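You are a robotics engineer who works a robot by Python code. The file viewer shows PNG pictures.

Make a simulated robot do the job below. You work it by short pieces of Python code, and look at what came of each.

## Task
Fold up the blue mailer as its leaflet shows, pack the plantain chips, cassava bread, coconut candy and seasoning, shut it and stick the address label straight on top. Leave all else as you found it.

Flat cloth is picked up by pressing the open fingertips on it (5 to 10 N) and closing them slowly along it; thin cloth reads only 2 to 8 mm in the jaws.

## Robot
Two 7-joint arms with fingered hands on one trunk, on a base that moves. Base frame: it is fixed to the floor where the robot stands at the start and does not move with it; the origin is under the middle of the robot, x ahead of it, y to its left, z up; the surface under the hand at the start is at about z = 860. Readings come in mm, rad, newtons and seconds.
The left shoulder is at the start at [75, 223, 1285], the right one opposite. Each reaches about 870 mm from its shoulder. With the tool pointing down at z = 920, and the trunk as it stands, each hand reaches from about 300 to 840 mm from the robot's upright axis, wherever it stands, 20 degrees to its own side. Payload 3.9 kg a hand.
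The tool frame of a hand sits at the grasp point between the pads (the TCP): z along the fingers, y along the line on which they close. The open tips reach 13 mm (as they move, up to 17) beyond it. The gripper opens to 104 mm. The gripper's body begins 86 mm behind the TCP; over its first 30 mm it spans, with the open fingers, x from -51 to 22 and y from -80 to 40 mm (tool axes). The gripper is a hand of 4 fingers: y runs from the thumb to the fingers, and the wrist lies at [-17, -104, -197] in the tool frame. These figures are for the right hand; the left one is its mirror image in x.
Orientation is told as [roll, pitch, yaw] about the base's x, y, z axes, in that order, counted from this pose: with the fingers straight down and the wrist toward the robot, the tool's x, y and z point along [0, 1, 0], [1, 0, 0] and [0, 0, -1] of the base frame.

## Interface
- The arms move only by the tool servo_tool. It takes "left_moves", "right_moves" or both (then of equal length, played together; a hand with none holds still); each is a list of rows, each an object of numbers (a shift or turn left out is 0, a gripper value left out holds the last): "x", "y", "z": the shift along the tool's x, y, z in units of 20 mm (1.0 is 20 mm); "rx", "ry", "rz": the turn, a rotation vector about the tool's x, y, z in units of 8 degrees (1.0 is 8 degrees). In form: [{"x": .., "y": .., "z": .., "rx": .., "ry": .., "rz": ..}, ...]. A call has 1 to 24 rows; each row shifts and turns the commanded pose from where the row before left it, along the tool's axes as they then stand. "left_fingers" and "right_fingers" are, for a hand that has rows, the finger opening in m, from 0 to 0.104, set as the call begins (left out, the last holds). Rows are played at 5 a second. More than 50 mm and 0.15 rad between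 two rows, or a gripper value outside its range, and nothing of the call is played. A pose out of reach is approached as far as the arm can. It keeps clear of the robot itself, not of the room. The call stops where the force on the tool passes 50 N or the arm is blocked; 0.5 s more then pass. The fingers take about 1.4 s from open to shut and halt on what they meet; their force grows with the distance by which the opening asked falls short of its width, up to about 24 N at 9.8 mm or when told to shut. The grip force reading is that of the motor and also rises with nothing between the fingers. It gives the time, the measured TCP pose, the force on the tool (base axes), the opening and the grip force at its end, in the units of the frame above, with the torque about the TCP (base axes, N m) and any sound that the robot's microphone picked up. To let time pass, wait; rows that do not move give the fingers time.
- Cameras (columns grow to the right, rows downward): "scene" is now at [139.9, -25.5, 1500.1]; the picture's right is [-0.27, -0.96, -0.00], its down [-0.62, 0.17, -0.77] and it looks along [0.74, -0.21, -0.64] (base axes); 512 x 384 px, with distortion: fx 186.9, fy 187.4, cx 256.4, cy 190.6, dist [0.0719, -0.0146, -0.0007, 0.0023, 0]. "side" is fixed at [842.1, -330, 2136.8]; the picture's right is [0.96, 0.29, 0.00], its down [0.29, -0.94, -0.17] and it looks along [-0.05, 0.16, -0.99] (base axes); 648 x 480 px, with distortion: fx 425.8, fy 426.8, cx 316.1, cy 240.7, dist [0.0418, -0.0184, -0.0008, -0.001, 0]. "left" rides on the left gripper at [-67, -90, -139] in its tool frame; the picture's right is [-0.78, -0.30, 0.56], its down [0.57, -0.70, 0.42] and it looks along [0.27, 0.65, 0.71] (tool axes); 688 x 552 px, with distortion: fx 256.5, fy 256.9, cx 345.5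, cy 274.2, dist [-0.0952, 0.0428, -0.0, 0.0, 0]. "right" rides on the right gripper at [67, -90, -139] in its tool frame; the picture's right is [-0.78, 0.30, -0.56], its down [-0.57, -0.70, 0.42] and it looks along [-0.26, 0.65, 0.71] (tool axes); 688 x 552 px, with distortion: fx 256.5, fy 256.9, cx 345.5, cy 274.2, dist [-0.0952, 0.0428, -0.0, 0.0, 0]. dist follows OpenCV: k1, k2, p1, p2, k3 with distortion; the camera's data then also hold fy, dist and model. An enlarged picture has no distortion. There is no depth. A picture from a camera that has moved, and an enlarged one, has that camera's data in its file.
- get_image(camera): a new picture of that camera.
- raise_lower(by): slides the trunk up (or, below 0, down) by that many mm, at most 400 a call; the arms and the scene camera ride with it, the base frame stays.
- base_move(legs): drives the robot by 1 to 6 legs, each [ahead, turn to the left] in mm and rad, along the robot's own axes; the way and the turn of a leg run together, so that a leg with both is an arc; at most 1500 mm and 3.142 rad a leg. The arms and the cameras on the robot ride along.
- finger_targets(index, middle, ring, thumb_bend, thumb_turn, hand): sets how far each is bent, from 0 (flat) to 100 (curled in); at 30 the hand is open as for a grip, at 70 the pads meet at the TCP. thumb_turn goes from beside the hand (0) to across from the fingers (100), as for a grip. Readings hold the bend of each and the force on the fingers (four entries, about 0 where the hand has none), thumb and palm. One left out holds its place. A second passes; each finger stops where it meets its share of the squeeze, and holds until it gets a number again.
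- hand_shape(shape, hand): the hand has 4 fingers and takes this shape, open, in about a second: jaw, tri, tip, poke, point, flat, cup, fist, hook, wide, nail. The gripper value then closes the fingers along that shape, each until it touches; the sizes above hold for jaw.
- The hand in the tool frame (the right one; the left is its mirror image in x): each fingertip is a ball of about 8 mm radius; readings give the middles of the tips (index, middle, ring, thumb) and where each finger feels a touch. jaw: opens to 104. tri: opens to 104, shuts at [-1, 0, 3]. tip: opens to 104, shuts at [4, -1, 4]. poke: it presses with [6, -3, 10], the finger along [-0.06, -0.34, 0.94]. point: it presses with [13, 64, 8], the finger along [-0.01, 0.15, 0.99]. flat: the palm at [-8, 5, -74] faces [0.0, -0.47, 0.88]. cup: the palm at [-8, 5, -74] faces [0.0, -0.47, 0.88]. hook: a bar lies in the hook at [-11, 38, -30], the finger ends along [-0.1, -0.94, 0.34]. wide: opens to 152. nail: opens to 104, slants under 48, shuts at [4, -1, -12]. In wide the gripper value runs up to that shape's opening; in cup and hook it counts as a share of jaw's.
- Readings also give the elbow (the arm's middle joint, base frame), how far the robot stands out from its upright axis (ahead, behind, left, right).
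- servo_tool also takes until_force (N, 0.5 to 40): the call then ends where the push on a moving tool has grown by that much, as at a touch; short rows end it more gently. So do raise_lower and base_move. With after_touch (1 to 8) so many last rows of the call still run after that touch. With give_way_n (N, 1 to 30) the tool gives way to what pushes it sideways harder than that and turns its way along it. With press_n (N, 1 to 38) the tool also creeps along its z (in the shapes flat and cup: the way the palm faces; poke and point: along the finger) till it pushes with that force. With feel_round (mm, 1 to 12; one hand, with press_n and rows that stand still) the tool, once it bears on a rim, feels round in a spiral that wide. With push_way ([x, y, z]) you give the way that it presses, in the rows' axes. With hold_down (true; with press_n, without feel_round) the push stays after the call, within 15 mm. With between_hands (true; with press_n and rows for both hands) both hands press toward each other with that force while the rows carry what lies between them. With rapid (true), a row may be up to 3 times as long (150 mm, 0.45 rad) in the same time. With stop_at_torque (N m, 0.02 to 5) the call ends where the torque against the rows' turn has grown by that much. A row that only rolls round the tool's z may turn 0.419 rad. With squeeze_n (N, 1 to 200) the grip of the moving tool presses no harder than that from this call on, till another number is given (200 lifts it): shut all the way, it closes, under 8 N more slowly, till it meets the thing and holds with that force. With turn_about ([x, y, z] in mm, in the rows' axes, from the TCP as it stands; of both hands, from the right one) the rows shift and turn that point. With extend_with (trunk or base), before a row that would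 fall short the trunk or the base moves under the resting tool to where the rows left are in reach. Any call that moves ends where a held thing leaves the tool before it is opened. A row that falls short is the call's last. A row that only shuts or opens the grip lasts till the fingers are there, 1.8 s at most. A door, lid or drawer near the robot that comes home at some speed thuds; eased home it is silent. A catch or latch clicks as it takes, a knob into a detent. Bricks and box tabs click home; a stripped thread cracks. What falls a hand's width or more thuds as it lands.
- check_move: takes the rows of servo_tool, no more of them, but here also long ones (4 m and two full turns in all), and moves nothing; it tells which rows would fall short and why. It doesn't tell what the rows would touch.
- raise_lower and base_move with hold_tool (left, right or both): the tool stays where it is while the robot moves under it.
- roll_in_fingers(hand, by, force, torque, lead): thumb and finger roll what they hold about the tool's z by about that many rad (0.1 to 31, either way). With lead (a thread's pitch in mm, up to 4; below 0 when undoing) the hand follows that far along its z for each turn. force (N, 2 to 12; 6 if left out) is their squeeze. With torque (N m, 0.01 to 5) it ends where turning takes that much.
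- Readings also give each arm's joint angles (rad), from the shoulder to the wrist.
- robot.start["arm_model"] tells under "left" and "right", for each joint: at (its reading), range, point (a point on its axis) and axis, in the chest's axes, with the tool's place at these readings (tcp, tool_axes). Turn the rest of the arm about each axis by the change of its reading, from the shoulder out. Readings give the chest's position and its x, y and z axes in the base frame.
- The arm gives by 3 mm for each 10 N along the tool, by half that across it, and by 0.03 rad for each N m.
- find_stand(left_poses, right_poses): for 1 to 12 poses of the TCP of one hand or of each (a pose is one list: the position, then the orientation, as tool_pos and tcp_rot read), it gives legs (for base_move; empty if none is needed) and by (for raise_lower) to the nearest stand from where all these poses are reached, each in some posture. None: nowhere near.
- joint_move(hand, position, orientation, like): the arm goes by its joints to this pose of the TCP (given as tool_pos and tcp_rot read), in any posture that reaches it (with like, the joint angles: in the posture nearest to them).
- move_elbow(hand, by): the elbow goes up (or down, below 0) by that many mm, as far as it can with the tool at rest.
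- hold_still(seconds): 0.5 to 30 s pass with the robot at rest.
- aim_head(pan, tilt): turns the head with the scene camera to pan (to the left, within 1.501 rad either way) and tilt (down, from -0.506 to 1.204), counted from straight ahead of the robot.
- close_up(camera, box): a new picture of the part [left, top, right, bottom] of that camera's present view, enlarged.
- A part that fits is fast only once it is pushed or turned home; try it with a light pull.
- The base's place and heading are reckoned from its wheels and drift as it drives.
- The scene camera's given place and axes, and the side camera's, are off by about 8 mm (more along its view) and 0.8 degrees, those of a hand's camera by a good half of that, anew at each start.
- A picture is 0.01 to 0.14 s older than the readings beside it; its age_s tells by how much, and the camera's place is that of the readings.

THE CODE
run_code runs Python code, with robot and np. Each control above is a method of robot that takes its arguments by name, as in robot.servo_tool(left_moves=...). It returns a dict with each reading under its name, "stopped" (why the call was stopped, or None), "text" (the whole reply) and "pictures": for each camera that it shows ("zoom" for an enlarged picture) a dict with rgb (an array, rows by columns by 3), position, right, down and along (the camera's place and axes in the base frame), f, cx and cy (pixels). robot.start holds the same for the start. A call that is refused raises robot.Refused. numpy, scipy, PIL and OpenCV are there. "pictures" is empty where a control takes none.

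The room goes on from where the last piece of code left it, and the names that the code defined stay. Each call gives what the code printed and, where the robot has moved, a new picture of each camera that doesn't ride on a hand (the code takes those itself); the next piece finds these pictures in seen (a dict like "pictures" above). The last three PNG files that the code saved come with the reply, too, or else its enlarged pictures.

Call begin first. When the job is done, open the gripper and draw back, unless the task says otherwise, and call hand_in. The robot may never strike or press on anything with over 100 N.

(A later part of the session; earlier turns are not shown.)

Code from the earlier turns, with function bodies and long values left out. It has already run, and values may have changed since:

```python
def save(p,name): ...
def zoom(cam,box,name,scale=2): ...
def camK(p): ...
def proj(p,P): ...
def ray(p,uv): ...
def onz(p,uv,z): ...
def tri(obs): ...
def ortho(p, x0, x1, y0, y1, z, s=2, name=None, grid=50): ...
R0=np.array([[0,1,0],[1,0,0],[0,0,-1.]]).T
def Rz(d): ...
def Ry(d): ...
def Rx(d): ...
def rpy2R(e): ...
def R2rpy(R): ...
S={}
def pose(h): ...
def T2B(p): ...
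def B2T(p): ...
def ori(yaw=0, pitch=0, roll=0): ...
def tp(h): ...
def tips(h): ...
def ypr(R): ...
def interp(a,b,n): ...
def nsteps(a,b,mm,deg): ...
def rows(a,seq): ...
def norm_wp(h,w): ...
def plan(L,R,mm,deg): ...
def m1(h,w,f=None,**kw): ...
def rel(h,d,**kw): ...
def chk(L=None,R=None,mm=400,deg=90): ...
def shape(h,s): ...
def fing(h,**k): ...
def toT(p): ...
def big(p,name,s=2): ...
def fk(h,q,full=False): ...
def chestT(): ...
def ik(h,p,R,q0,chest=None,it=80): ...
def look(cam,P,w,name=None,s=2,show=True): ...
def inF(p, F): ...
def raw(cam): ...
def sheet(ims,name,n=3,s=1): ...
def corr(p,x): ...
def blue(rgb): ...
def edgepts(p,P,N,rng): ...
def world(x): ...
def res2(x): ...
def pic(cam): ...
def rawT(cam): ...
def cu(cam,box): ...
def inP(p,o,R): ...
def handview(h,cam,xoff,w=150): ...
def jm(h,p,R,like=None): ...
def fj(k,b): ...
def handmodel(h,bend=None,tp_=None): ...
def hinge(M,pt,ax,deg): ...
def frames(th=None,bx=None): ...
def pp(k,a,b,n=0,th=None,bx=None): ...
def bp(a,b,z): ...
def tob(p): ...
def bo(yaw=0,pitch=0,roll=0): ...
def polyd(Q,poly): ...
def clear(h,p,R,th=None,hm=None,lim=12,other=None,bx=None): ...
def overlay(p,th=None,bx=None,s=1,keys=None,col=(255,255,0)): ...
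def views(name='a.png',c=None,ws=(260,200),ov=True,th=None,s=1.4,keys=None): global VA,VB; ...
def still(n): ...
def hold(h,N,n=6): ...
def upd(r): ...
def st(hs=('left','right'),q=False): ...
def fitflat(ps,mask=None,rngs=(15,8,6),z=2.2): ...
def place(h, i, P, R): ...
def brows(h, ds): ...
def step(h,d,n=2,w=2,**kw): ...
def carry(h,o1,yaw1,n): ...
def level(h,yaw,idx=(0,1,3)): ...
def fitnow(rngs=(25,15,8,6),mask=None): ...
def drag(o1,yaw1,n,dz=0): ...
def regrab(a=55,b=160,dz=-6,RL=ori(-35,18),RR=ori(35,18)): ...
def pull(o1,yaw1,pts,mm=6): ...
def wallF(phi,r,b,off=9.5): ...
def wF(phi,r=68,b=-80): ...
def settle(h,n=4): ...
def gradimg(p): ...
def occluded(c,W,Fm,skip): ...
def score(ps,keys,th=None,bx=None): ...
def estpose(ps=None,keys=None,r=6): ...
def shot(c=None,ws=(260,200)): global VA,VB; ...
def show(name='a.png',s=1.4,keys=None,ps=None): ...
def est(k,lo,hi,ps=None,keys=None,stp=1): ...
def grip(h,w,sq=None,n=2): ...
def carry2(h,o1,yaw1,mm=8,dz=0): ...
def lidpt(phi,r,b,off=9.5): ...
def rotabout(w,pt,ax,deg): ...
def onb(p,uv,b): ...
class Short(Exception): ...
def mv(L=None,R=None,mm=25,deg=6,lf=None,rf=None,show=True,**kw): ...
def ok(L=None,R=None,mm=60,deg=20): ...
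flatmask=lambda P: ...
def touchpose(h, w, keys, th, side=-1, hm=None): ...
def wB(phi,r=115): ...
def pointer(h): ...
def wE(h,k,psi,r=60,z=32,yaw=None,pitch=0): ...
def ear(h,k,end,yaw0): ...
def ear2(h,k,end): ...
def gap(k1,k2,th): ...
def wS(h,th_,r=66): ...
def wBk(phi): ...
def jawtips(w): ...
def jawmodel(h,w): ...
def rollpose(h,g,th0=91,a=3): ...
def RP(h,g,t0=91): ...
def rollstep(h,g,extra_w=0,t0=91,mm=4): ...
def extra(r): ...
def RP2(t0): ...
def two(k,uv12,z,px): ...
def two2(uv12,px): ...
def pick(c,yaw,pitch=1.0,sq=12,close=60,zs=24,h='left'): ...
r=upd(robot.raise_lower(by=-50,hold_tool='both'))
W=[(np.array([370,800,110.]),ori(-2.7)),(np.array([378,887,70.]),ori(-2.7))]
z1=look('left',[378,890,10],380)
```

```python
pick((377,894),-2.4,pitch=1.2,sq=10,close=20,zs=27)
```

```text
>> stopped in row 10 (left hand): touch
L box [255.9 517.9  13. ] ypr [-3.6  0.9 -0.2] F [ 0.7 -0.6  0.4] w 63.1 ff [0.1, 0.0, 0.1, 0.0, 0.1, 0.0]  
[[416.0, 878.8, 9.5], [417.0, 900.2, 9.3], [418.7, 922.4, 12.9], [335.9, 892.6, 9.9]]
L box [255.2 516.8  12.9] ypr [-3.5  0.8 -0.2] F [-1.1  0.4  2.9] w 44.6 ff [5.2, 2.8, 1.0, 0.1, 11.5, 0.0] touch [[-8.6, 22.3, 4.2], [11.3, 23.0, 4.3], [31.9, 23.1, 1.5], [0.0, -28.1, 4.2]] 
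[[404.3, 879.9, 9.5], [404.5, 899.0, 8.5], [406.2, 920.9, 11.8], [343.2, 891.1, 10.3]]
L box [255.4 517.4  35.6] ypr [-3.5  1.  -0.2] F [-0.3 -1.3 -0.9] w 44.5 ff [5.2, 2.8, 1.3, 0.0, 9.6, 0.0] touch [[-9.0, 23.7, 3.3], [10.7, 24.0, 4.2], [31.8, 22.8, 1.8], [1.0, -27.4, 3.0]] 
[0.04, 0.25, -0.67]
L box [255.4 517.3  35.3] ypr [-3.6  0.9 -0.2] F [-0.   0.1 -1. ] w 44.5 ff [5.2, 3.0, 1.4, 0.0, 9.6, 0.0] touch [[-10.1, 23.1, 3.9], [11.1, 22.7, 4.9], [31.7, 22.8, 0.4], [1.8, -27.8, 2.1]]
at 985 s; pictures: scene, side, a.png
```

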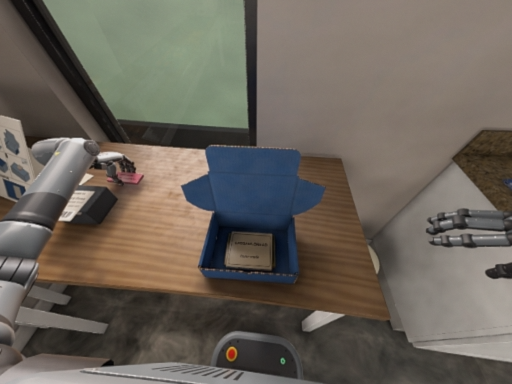

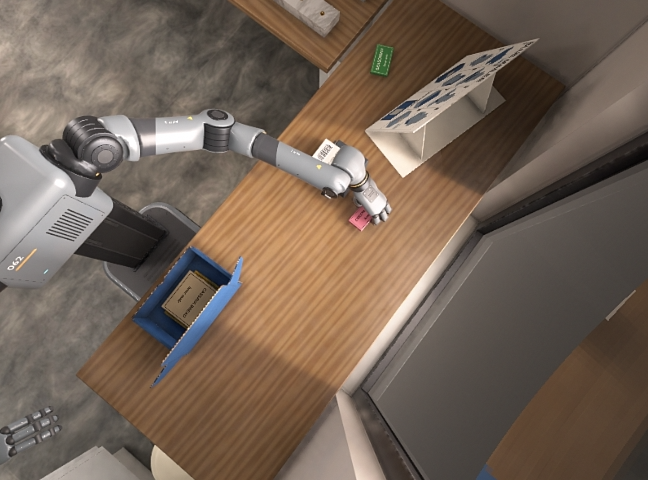

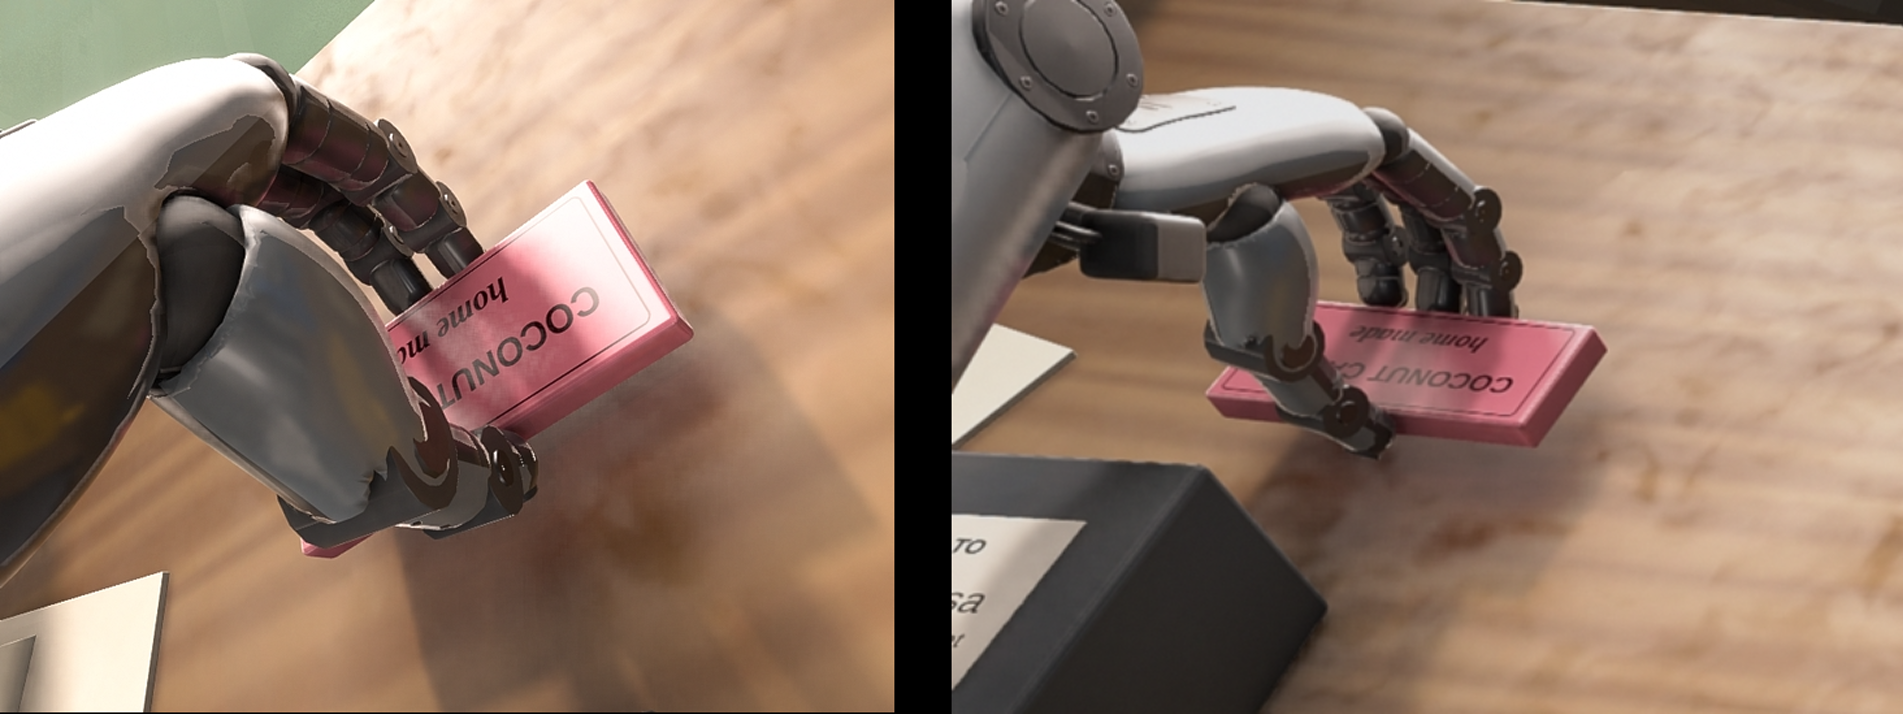

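```python
mv(L=[(np.array([378,888,85.]),ori(-2.4,1)),(np.array([360,760,90.]),ori(-10,1)),(np.array([270,700,85.]),ori(-30,1))],mm=18)
r=upd(robot.raise_lower(by=50)); extra(r)
r=upd(robot.base_move(legs=[[-110,0]])); extra(r); print(chestT()[0],S['robot x, y, heading']); st(['left'])
shot(); estpose(r=4)
W=[(bp(-20,290,130),bo(-60,1)),(bp(-20,130,130),bo(-85,1)),(bp(-15,-36,125),bo(-90,1)),(bp(4,-36,115),bo(-90,1))]
ok(L=W+[(bp(4,-36,38),bo(-90,1))])
for w in W+[(bp(4,-36,z),bo(-90,1)) for z in (80,38)]: print(tob(w[0]).round(),clear('left',*w,lim=20))
mv(L=W,mm=18)
views('a.png',ov=True)
```

```text
L box [144.4 330.3  85.6] ypr [-31.2   1.    0.1] F [ 0.8 -0.9 -1.1] w 44.5 ff [5.2, 2.7, 1.3, 0.0, 9.5, 0.1] touch [[-8.9, 22.7, 4.5], [10.7, 22.5, 3.8], [32.2, 23.2, 1.7], [0.8, -27.4, 3.0]] 
[-360.   329.6  424.6] [22.3, -260.7, -0.366]
L box [ 34.2 331.7 136.6] ypr [-31.2   1.    0.1] F [ 0.3  0.9 -1.3] w 44.6 ff [5.4, 3.3, 1.6, 0.0, 10.1, 0.0] touch [[-8.2, 24.1, 4.4], [11.2, 22.9, 2.8], [32.5, 22.7, 0.8], [0.7, -25.4, 3.3]] 
pose [132.8, 366.7, 1.59] 0.472
CHK every row is in reach | left fingertips at the last pose, as now bent (base frame): [[467.0, -459.0, 894.0], [486.0, -465.0, 895.0], [506.0, -472.0, 897.0], [496.0, -403.0, 894.0]]
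[-20. 290. 130.] 
[-20. 130. 130.] 
[-15. -36. 125.] 
[  4. -36. 115.] 
[  4. -36.  80.] 
[  4. -36.  38.] 
L box [  4.  -35.2 114. ] ypr [-89.8   1.3  -0.2] F [ 0.3  0.2 -1.3] w 44.6 ff [5.4, 3.4, 1.1, 0.0, 10.0, 0.1] touch [[-9.4, 24.0, 4.9], [11.5, 24.1, 3.4], [31.6, 24.9, 0.5], [0.8, -26.3, 2.8]]
at 998 s; pictures: scene, side, a.png
```

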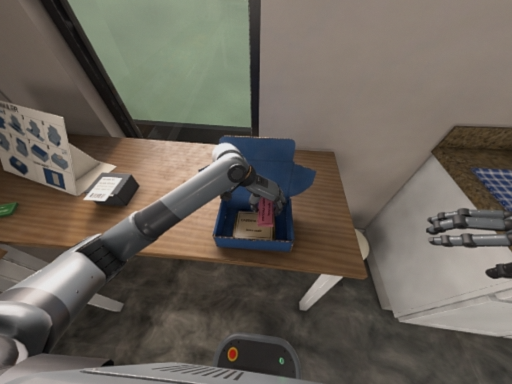

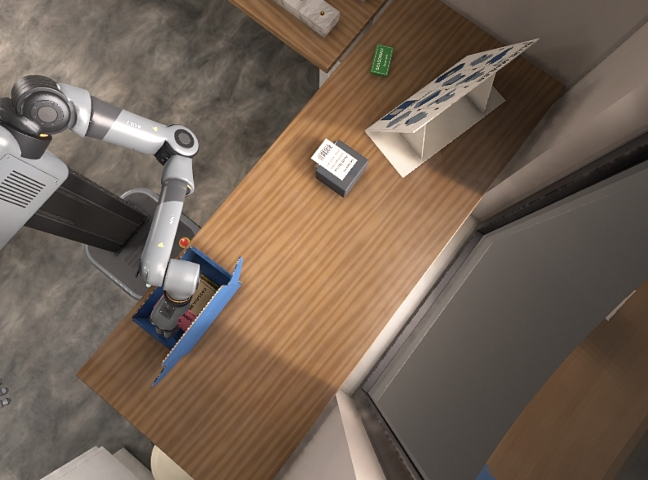

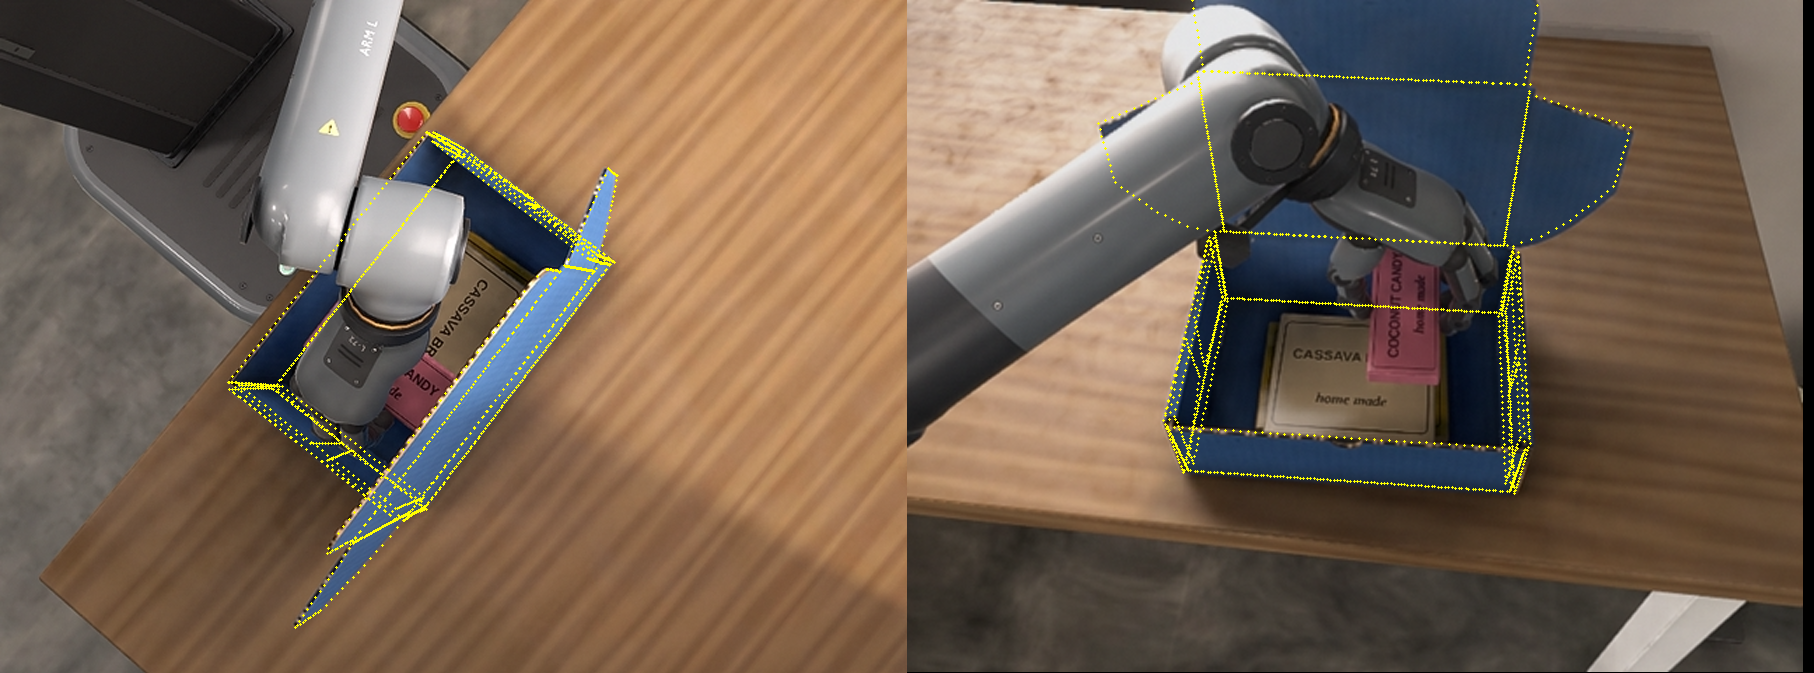

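```python
mv(L=(bp(4,-35,52),bo(-90,1)),mm=10)
rel('left',[0,0,-22],mm=2,until_force=2.5)
grip('left',62)
mv(L=[(tp('left')[0]+[0,0,25],bo(-90)),(bp(0,-35,125),bo(-90)),(bp(-25,-20,140),bo(-90)),(bp(-25,130,150),bo(-80)),(bp(-40,280,170),bo(-40))],mm=18)
shot(); estpose(r=4); show()
upd(robot.aim_head(pan=1.3,tilt=0.9)); p=pic('scene'); big(p,'b.png',2.5)
sheet([ortho(pic('side'),-700,700,0,1700,0,s=0.6,grid=100),ortho(p,-700,700,0,1700,0,s=0.6,grid=100)],'c.png',2,0.95)
```

```text
L box [  1.2 -35.3  50.8] ypr [-90.3   0.7   0.4] F [ 0.8  0.3 -0.5] w 44.6 ff [5.4, 3.4, 1.1, 0.1, 9.9, 0.0] touch [[-9.4, 24.0, 3.5], [10.8, 23.5, 2.4], [32.2, 23.5, -0.4], [1.1, -25.7, 2.8]] 
  >> stopped in row 7 (left hand): touch
L box [  3.7 -34.9  42.9] ypr [-90.3   0.7   0.4] F [0.9 1.1 1. ] w 44.6 ff [5.4, 3.5, 0.8, 0.1, 10.1, 0.0] touch [[-9.2, 23.9, 4.2], [10.5, 23.9, 3.3], [31.7, 24.5, 1.0], [-0.1, -27.4, 3.3]] 
L box [  3.8 -34.8  42.7] ypr [-90.3   0.7   0.4] F [ 0.1  0.1 -0.4] w 61.9 ff [0.1, 0.0, 0.1, 0.0, 0.2, 0.0]  
L box [-43.1 278.8 170.8] ypr [-39.8  -0.2  -0.1] F [0.3 0.2 0.5] w 62.2 ff [0.1, 0.1, 0.0, 0.0, 0.1, 0.0]  
pose [132.3, 366.7, 1.44] 0.47
at 1012 s; pictures: scene, side, a.png, b.png, c.png
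```

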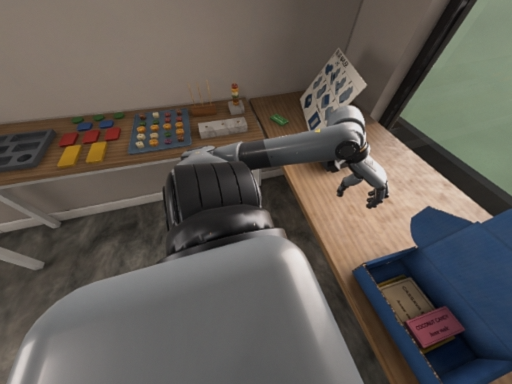

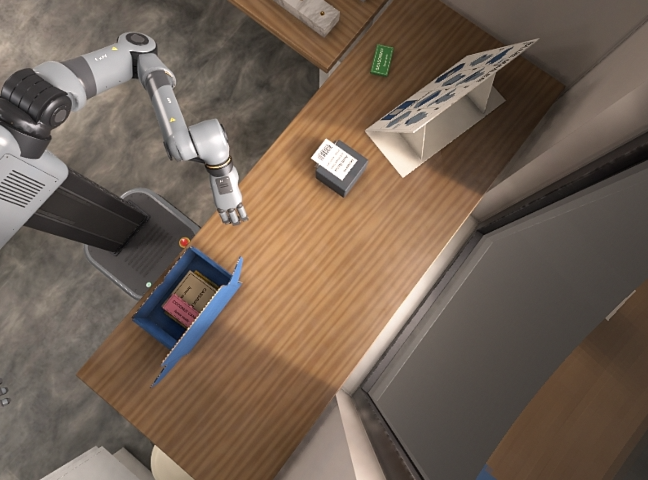

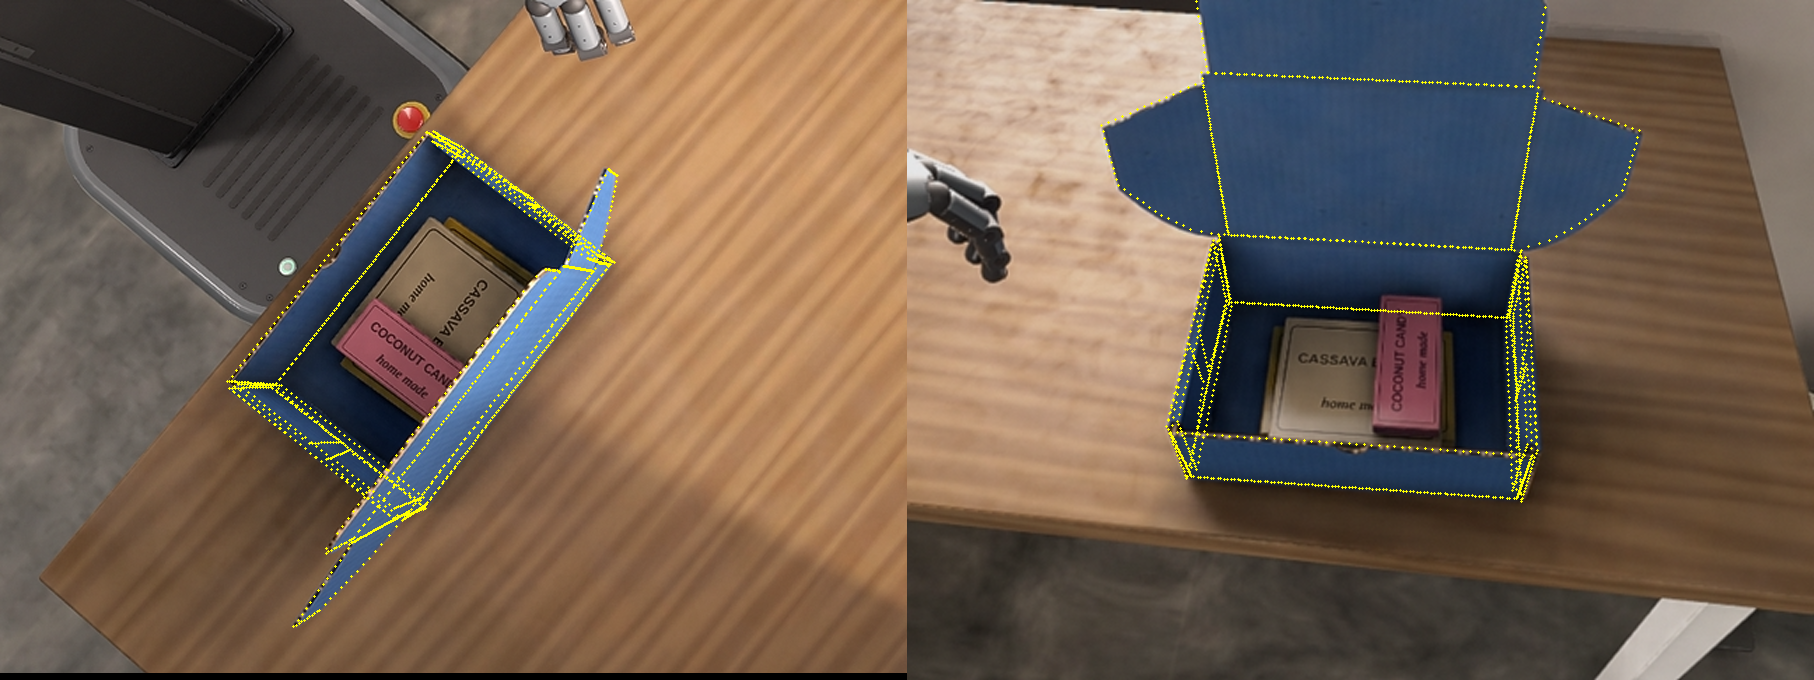

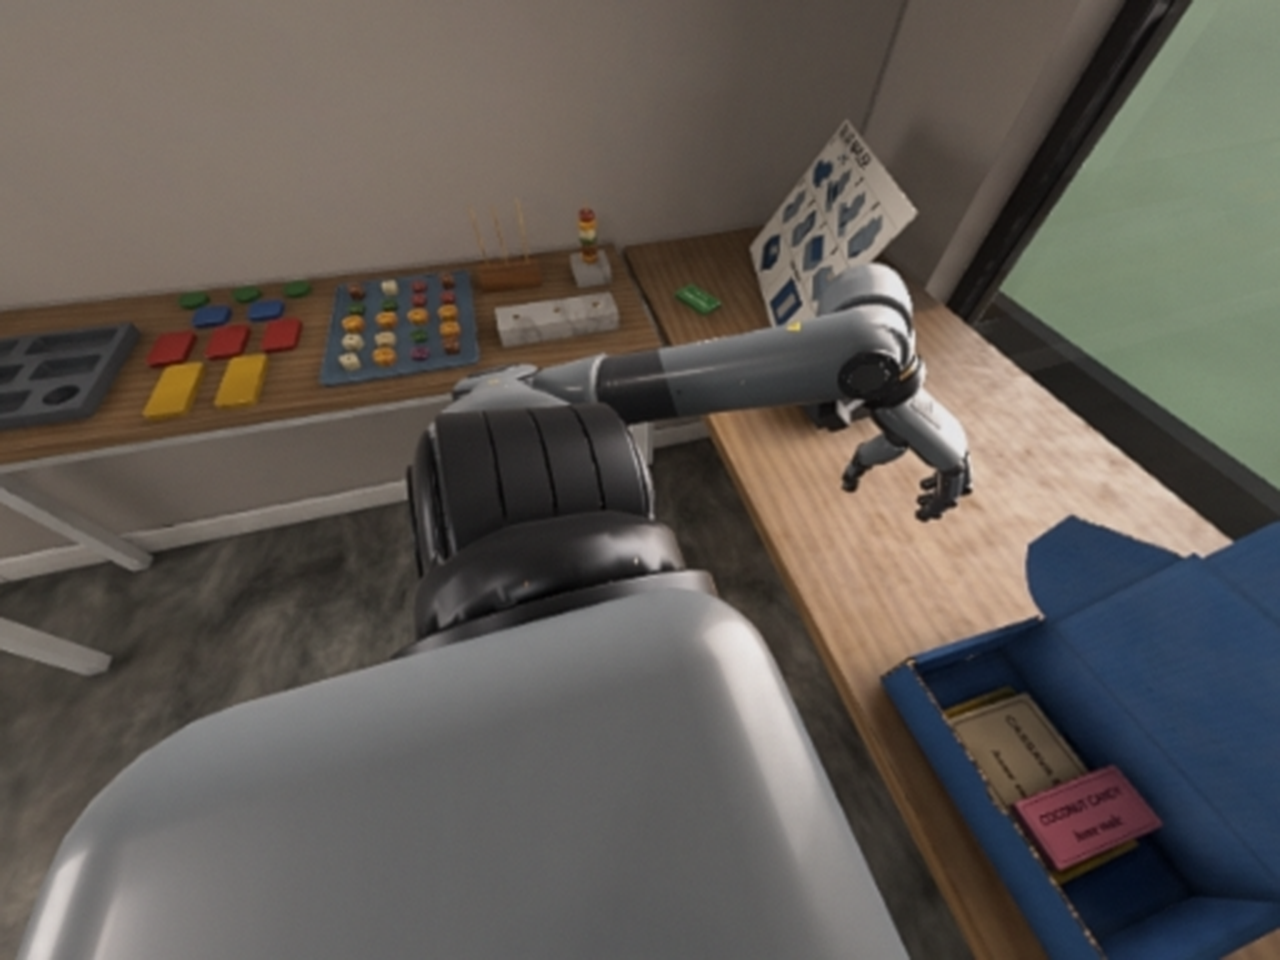

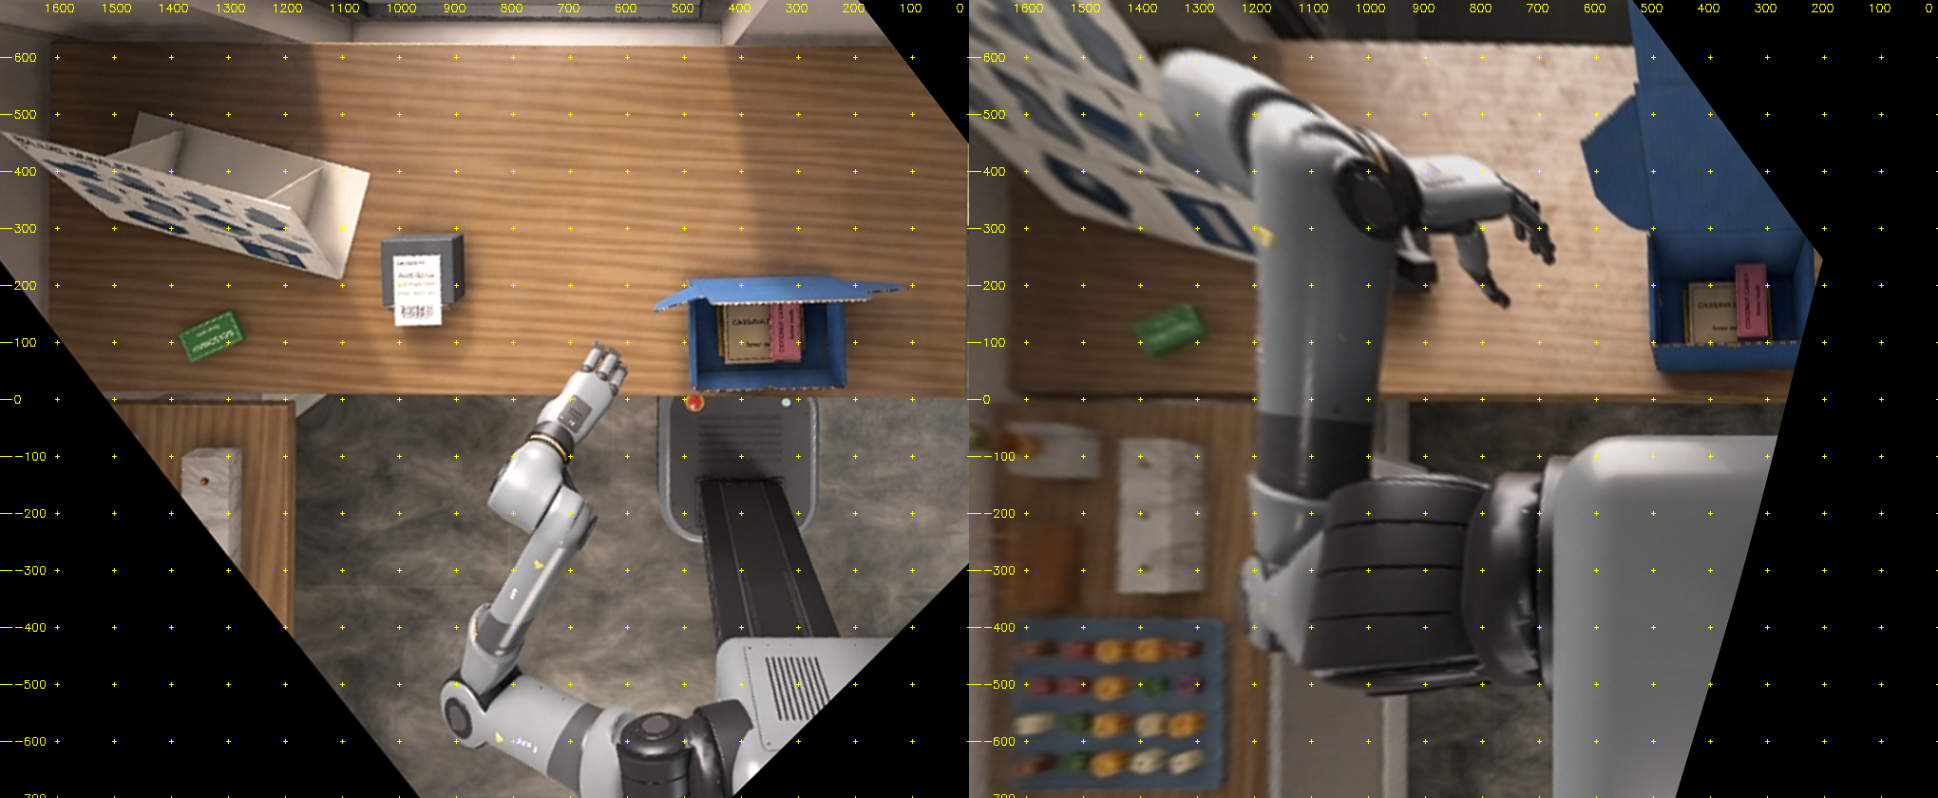

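```python
c,C=chestT(); print(c,ypr(C@R0) if 0 else np.degrees(np.arctan2(C[1,0],C[0,0])))
for (u,v,hd) in [(-300,700,35),(-300,700,50),(-300,760,25),(-290,650,50),(-300,620,60)]:
    for dz in (0,):
        ch=(np.array([u,v,c[2]+dz]),Rz(hd))
        q,e1,e2,m=ik('left',[114,1320,12],ori(24),[0.14,1.01,-0.14,1.77,0.88,-1.06,0.25],chest=ch)
        P,Q,pts,ax=fk('left',q,True); print(u,v,hd,np.round(q,2).tolist(),round(e1,1),round(m,2),'elbow',(ch[0]+ch[1]@pts[3]).round())
st(q=True)
ok(R=(np.array([-110,20,200.]),ori(55,22)))
```

```text
[-359.7  329.9  426.2] -0.09066132087054575
-300 700 35 [0.57, 0.65, -0.6, 1.28, 0.67, -0.87, 0.29] 0.0 1.05 elbow [-305. 1145.  244.]
-300 700 50 [0.92, 0.32, -0.85, 0.87, 0.8, -0.77, 0.17] 0.0 0.72 elbow [-283. 1114.  276.]
-300 760 25 [0.25, 0.8, -0.45, 1.63, 0.53, -0.93, 0.51] 0.0 0.89 elbow [-327. 1208.  230.]
-290 650 50 [1.1, 0.25, -0.94, 0.47, 1.16, -0.66, -0.13] 0.0 0.44 elbow [-229. 1060.  317.]
-300 620 60 [1.22, -0.01, -1.3, 0.22, 1.67, -0.61, -0.34] 105.1 0.19 elbow [-245.  983.  324.]
L box [-43.6 278.9 170.6] ypr [-39.8  -0.3   0.1] F [ 0.2  0.1 -1. ] w 62.2 ff [0.0, 0.1, 0.1, 0.0, 0.0, 0.0]  q [-0.24, 0.97, 0.22, 2.34, 1.22, -1.3, -0.18] elb [-318.  793.  264.]
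R box [-172.8 -399.2  268.7] ypr [66.5 21.7 -0.3] F [ 0.1 -0.8  0. ] w 103.8 ff [0.0, 0.0, 0.1, 0.0, 0.0, 0.0]  q [-0.56, 0.92, 0.9, 2.23, 2.21, -1.55, -0.95] elb [-405. -131.  297.]
CHK right hand would fall short: row 2 (row 2: joint 1, 4 at its end (1 is at the shoulder); short by 24.0 mm and 0.052 rad; another posture of the arm reaches the last pose; with extend_with the robot looks for a place from which the rows are in reach) | right fingertips at the last pose, as now bent (base frame): [[184.0, -595.0, 1079.0], [198.0, -613.0, 1079.0], [210.0, -634.0, 1082.0], [98.0, -667.0
at 1012 s; pictures: scene, side
```

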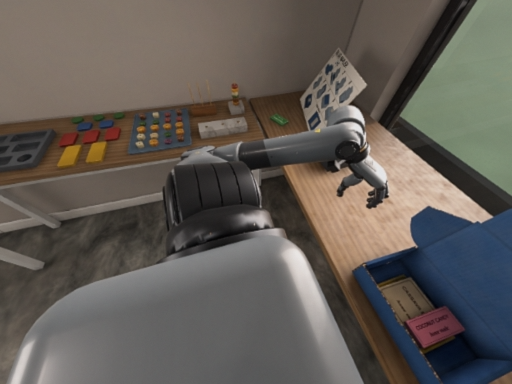

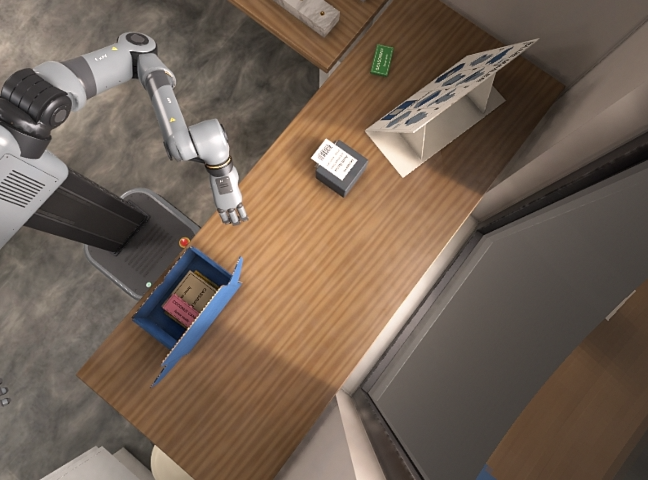

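```python
wR=(np.array([-20,40,165.]),ori(25,0))
ok(R=wR); mv(R=wR); grip('right',30); st(['right'],True)
c,C=chestT()
def sweep(h,angs,c0):
    P,Q,pts,ax=fk(h,S[h+'_joint angles'],True); el=c+C@pts[3]; w=tp(h)
    for a in angs:
        w2=rotabout(w,c*[1,1,0],[0,0,1],a); d=np.r_[c0,0]-c*[1,1,0]
        print(h,a,(w2[0]+d).round(),(rotabout((el,np.eye(3)),c*[1,1,0],[0,0,1],a)[0]+d).round(),clear(h,w2[0]+d,w2[1],lim=45))
sweep('right',range(0,91,15),c[:2]); sweep('right',range(85,20,-15),[-305,745]); sweep('left',range(85,20,-15),[-305,745])
```

```text
CHK right hand would fall short: row 2, 3 (row 2: joint 1, 4 at its end (1 is at the shoulder); short by 22.0 mm and 0.14 rad; another posture of the arm reaches the last pose; with extend_with the robot looks for a place from which the rows are in reach) | right fingertips at the last pose, as now bent (base frame): [[293.0, -633.0, 1022.0], [296.0, -656.0, 1021.0], [298.0, -680.0, 1024.0], [175.0, -65
  >> right hand out of reach, approached as far as the arm can: row 5 (row 5: joint 1, 4 at its end (1 is at the shoulder); short by 14.0 mm and 0.105 rad)
R box [-165.  -362.2  214.2] ypr [44.3 10.7  1.8] F [-0.1 -0.3 -0.1] w 103.7 ff [0.1, 0.0, 0.1, 0.1, 0.1, 0.0]  q [-1.17, 1.19, 1.02, 2.51, 2.03, -0.84, -0.67] elb [-451. -143.  433.]
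Traceback (most recent call last):
  File "code110", line 2, in <module>
    ok(R=wR); mv(R=wR); grip('right',30); st(['right'],True)
              ~~^^^^^^
  File "code45", line 11, in mv
    st(list(P),True); raise Short()
                      ^^^^^^^^^^^^^
Short
at 1014 s; pictures: scene, side
```

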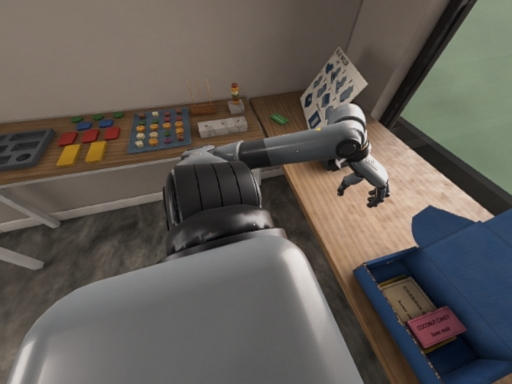

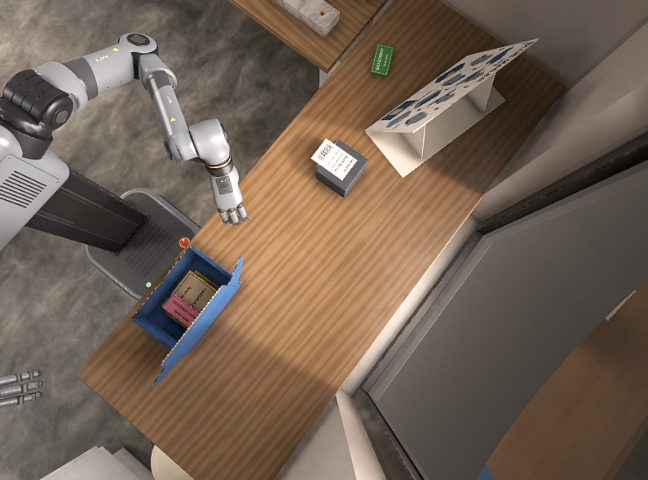

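```python
wR=(np.array([0,30,135.]),ori(50,10))
ok(R=wR); mv(R=wR); grip('right',30); st(['right'],True)
c,C=chestT()
def sweep(h,angs,c0):
    P,Q,pts,ax=fk(h,S[h+'_joint angles'],True); el=c+C@pts[3]; w=tp(h)
    for a in angs:
        w2=rotabout(w,c*[1,1,0],[0,0,1],a); d=np.r_[c0,0]-c*[1,1,0]
        print(h,a,(w2[0]+d).round(),(rotabout((el,np.eye(3)),c*[1,1,0],[0,0,1],a)[0]+d).round(),clear(h,w2[0]+d,w2[1],lim=45))
sweep('right',range(0,91,15),c[:2]); sweep('right',range(85,20,-15),[-305,745]); sweep('left',range(85,20,-15),[-305,745])
```

```text
CHK every row is in reach | right fingertips at the last pose, as now bent (base frame): [[296.0, -625.0, 1003.0], [308.0, -644.0, 1002.0], [319.0, -666.0, 1005.0], [199.0, -692.0, 985.0]]
R box [-140.3 -329.2  134.9] ypr [48.2 10.   0.3] F [ 0.1 -1.1  0.1] w 103.7 ff [0.0, 0.0, 0.1, 0.0, 0.1, 0.1]  
R box [-140.2 -329.3  135.1] ypr [48.2 10.   0.2] F [-0.7  0.1 -0.3] w 30.5 ff [0.1, 0.0, 0.0, 0.0, 0.0, 0.0]  
R box [-140.2 -329.3  135.1] ypr [48.2 10.   0.2] F [-0.7  0.1 -0.3] w 30.5 ff [0.1, 0.0, 0.0, 0.0, 0.0, 0.0]  q [-0.93, 1.31, 0.51, 2.46, 1.71, -0.66, -0.64] elb [-403. -164.  409.]
right 0 [  0.  34. 135.] [-404. -163.  408.] 
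right 15 [ 65. 137. 135.] [-275. -158.  408.] 
right 30 [100. 254. 135.] [-152. -119.  408.] FR:th3 38, R:th3 36, Rs:th3 36, Ri:th3 37
right 45 [104. 376. 135.] [-43. -50. 408.] 
right 60 [ 77. 494. 135.] [ 45.  45. 408.] FL:th3 41, L:th3 39, Ls:th3 37, Li:th3 37
right 75 [ 19. 602. 135.] [105. 159. 408.] 
right 90 [-64. 690. 135.] [133. 286. 408.] 
right 85 [  21. 1078.  135.] [182. 658. 408.] 
right 70 [ 96. 982. 135.] [143. 535. 408.] 
right 55 [144. 870. 135.] [ 74. 426. 408.] 
right 40 [161. 750. 135.] [-22. 339. 408.] 
right 25 [147. 629. 135.] [-137.  279.  408.] lL:palm 37
left 85 [-580. 1212.  171.] [-763.  828.  265.] 
left 70 [-449. 1267.  171.] [-726.  944.  265.] 
left 55 [-309. 1287.  171.] [-661. 1046.  265.] 
left 40 [-169. 1270.  171.] [-571. 1128.  265.] 
left 25 [ -38. 1217.  171.] [-463. 1183.  265.]
at 1018 s; pictures: scene, side
```

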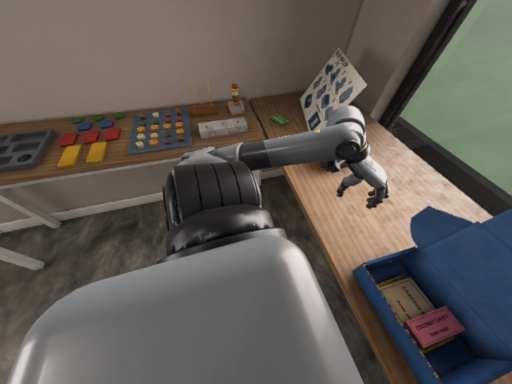

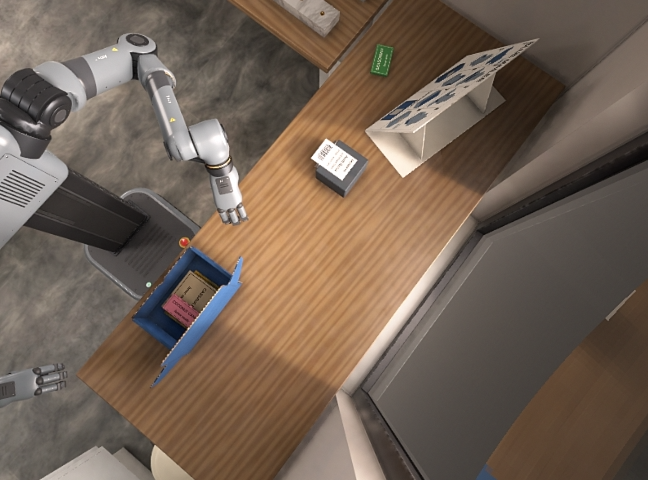

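```python
r=upd(robot.raise_lower(by=40)); extra(r)
OD0=list(S['robot x, y, heading'])
r=upd(robot.base_move(legs=[[0,1.448],[418,0],[0,-0.873]])); extra(r); c,C=chestT(); print(c,np.degrees(np.arctan2(C[1,0],C[0,0])))
upd(robot.aim_head(pan=0.3,tilt=0.7)); p=pic('scene'); big(p,'b.png',2.5)
zs=look('scene',[114,1323,10],85); zl=look('scene',[290,1290,170],150)
sheet([ortho(zs,5,225,1225,1445,12,s=2.5),zl['rgb']],'a.png',2,1.5)
```

```text
[-293.2  734.2  464.4] 32.40771906387548
at 1030 s; pictures: scene, side, b.png, a.png
```

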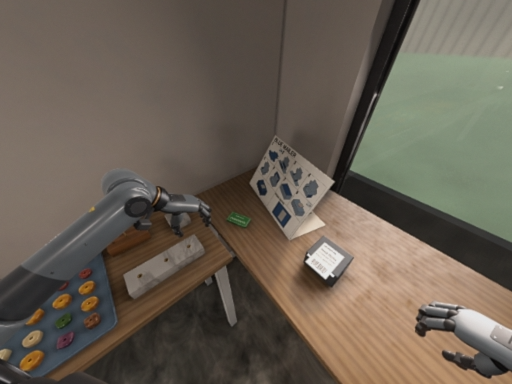

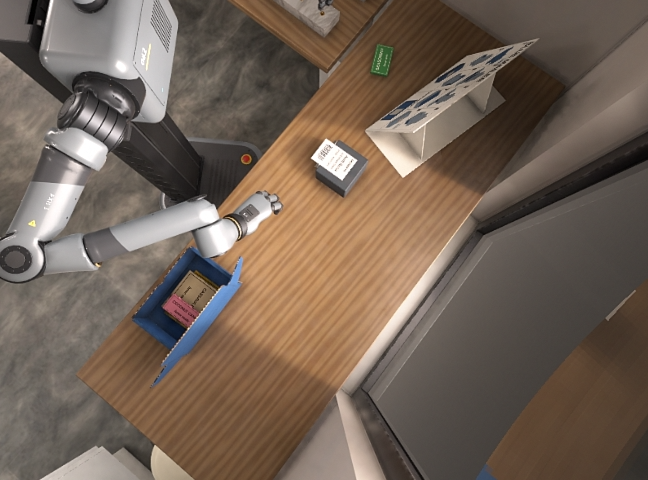

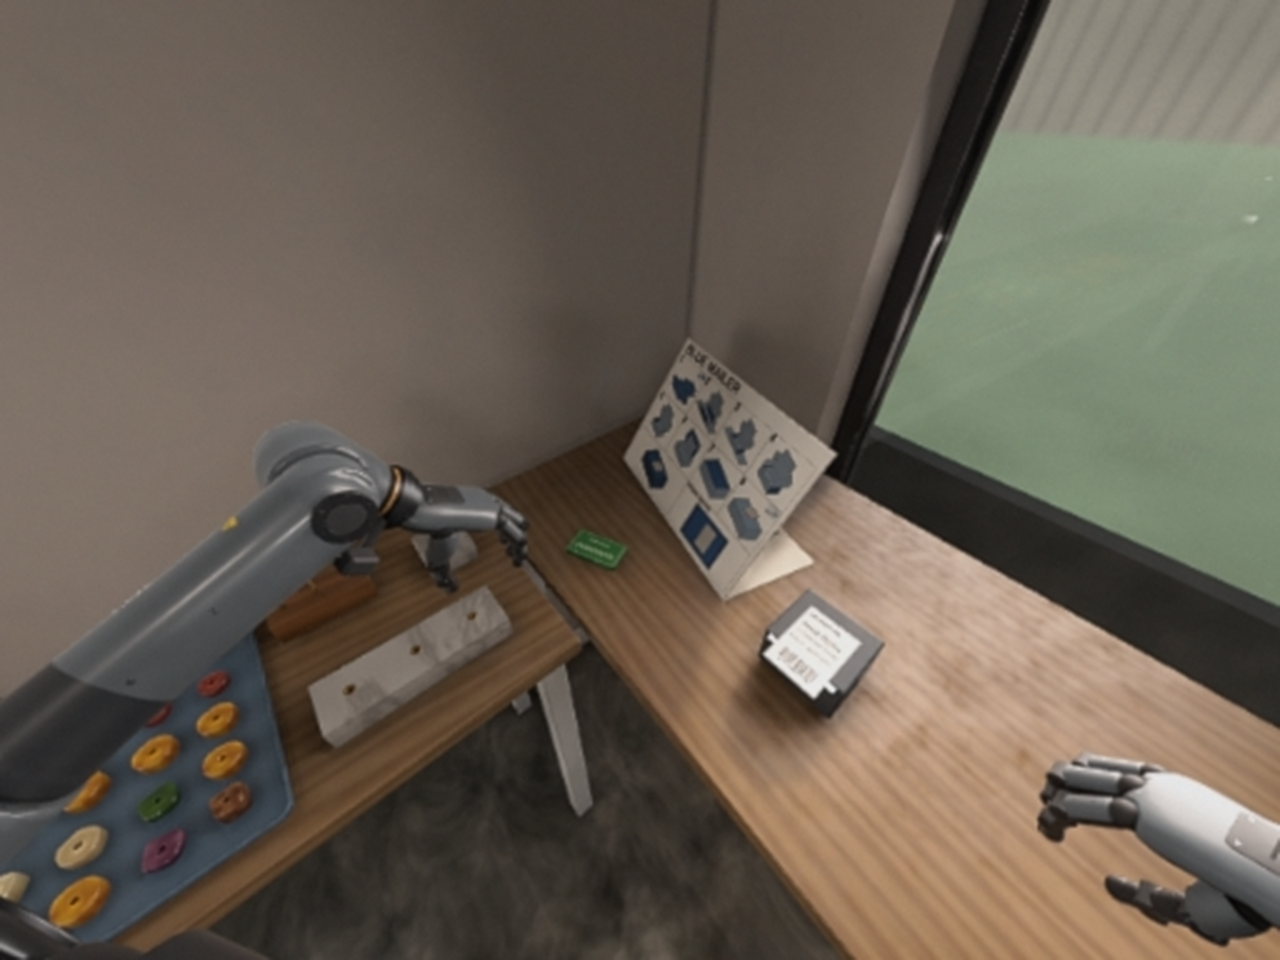

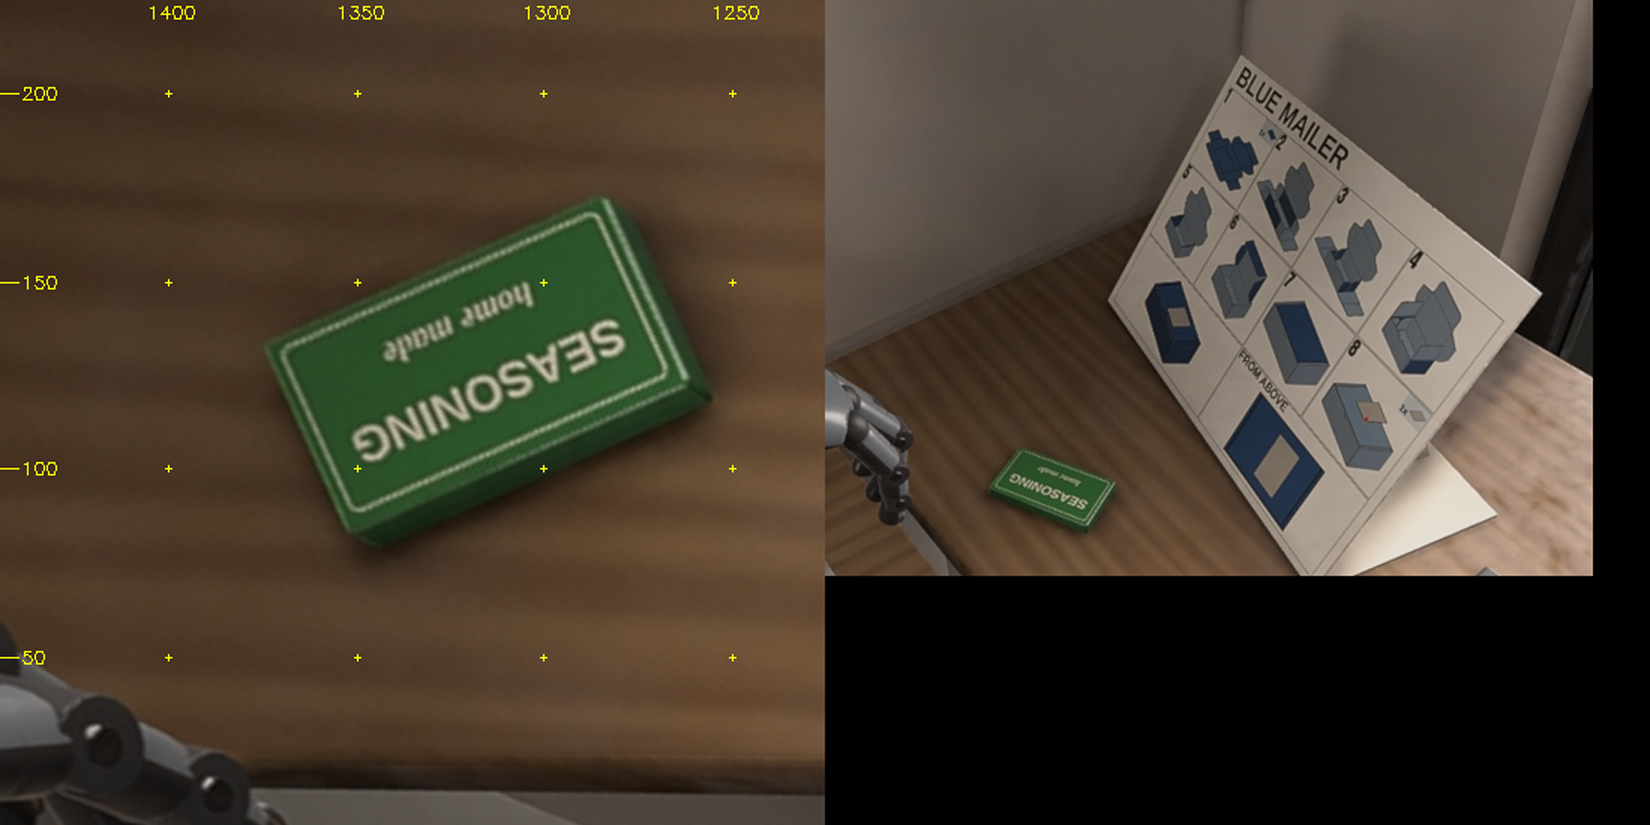

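```python
r=upd(robot.raise_lower(by=-50,hold_tool='both')); extra(r)
W=[(np.array([20,1270,160.]),ori(10)),(np.array([127.6,1315,90.]),ori(23.5))]
ok(L=W+[(np.array([127.6,1315,12.]),ori(23.5))])
mv(L=W[0],lf=70)
zl=look('left',[270,1230,70],330,'b.png',2)
mv(L=W[1]); settle('left'); st(['left'],True)
z1=look('left',[127,1317,10],380)
sheet([z1['rgb'],ortho(z1,5,225,1225,1445,12,s=2.5)],'a.png',2,1.2)
zs=look('scene',[262,1215,75],70,'c.png',2.5)
```

```text
CHK every row is in reach | left fingertips at the last pose, as now bent (base frame): [[865.0, 480.0, 867.0], [865.0, 501.0, 867.0], [864.0, 523.0, 871.0], [787.0, 486.0, 868.0]]
L box [-88.4 906.6 159.8] ypr [ 8.4  0.1 -0.2] F [-0.1  0.2 -0.7] w 69.2 ff [0.0, 0.1, 0.1, 0.0, 0.0, 0.1]  
L box [ 21.2 946.1  90. ] ypr [22.  -0.1 -0.1] F [-0.2  0.2  0.5] w 69.2 ff [0.0, 0.0, 0.0, 0.0, 0.0, 0.0]  
L box [ 20.8 946.   89.7] ypr [22.   0.1 -0.1] F [-0.5  1.  -0.2] w 69.2 ff [0.1, 0.0, 0.0, 0.1, 0.0, 0.0]  q [0.5, 0.71, -0.44, 1.6, 0.62, -1.13, 0.38] elb [-305. 1184.  234.]
at 1035 s; pictures: scene, side, b.png, a.png, c.png
```

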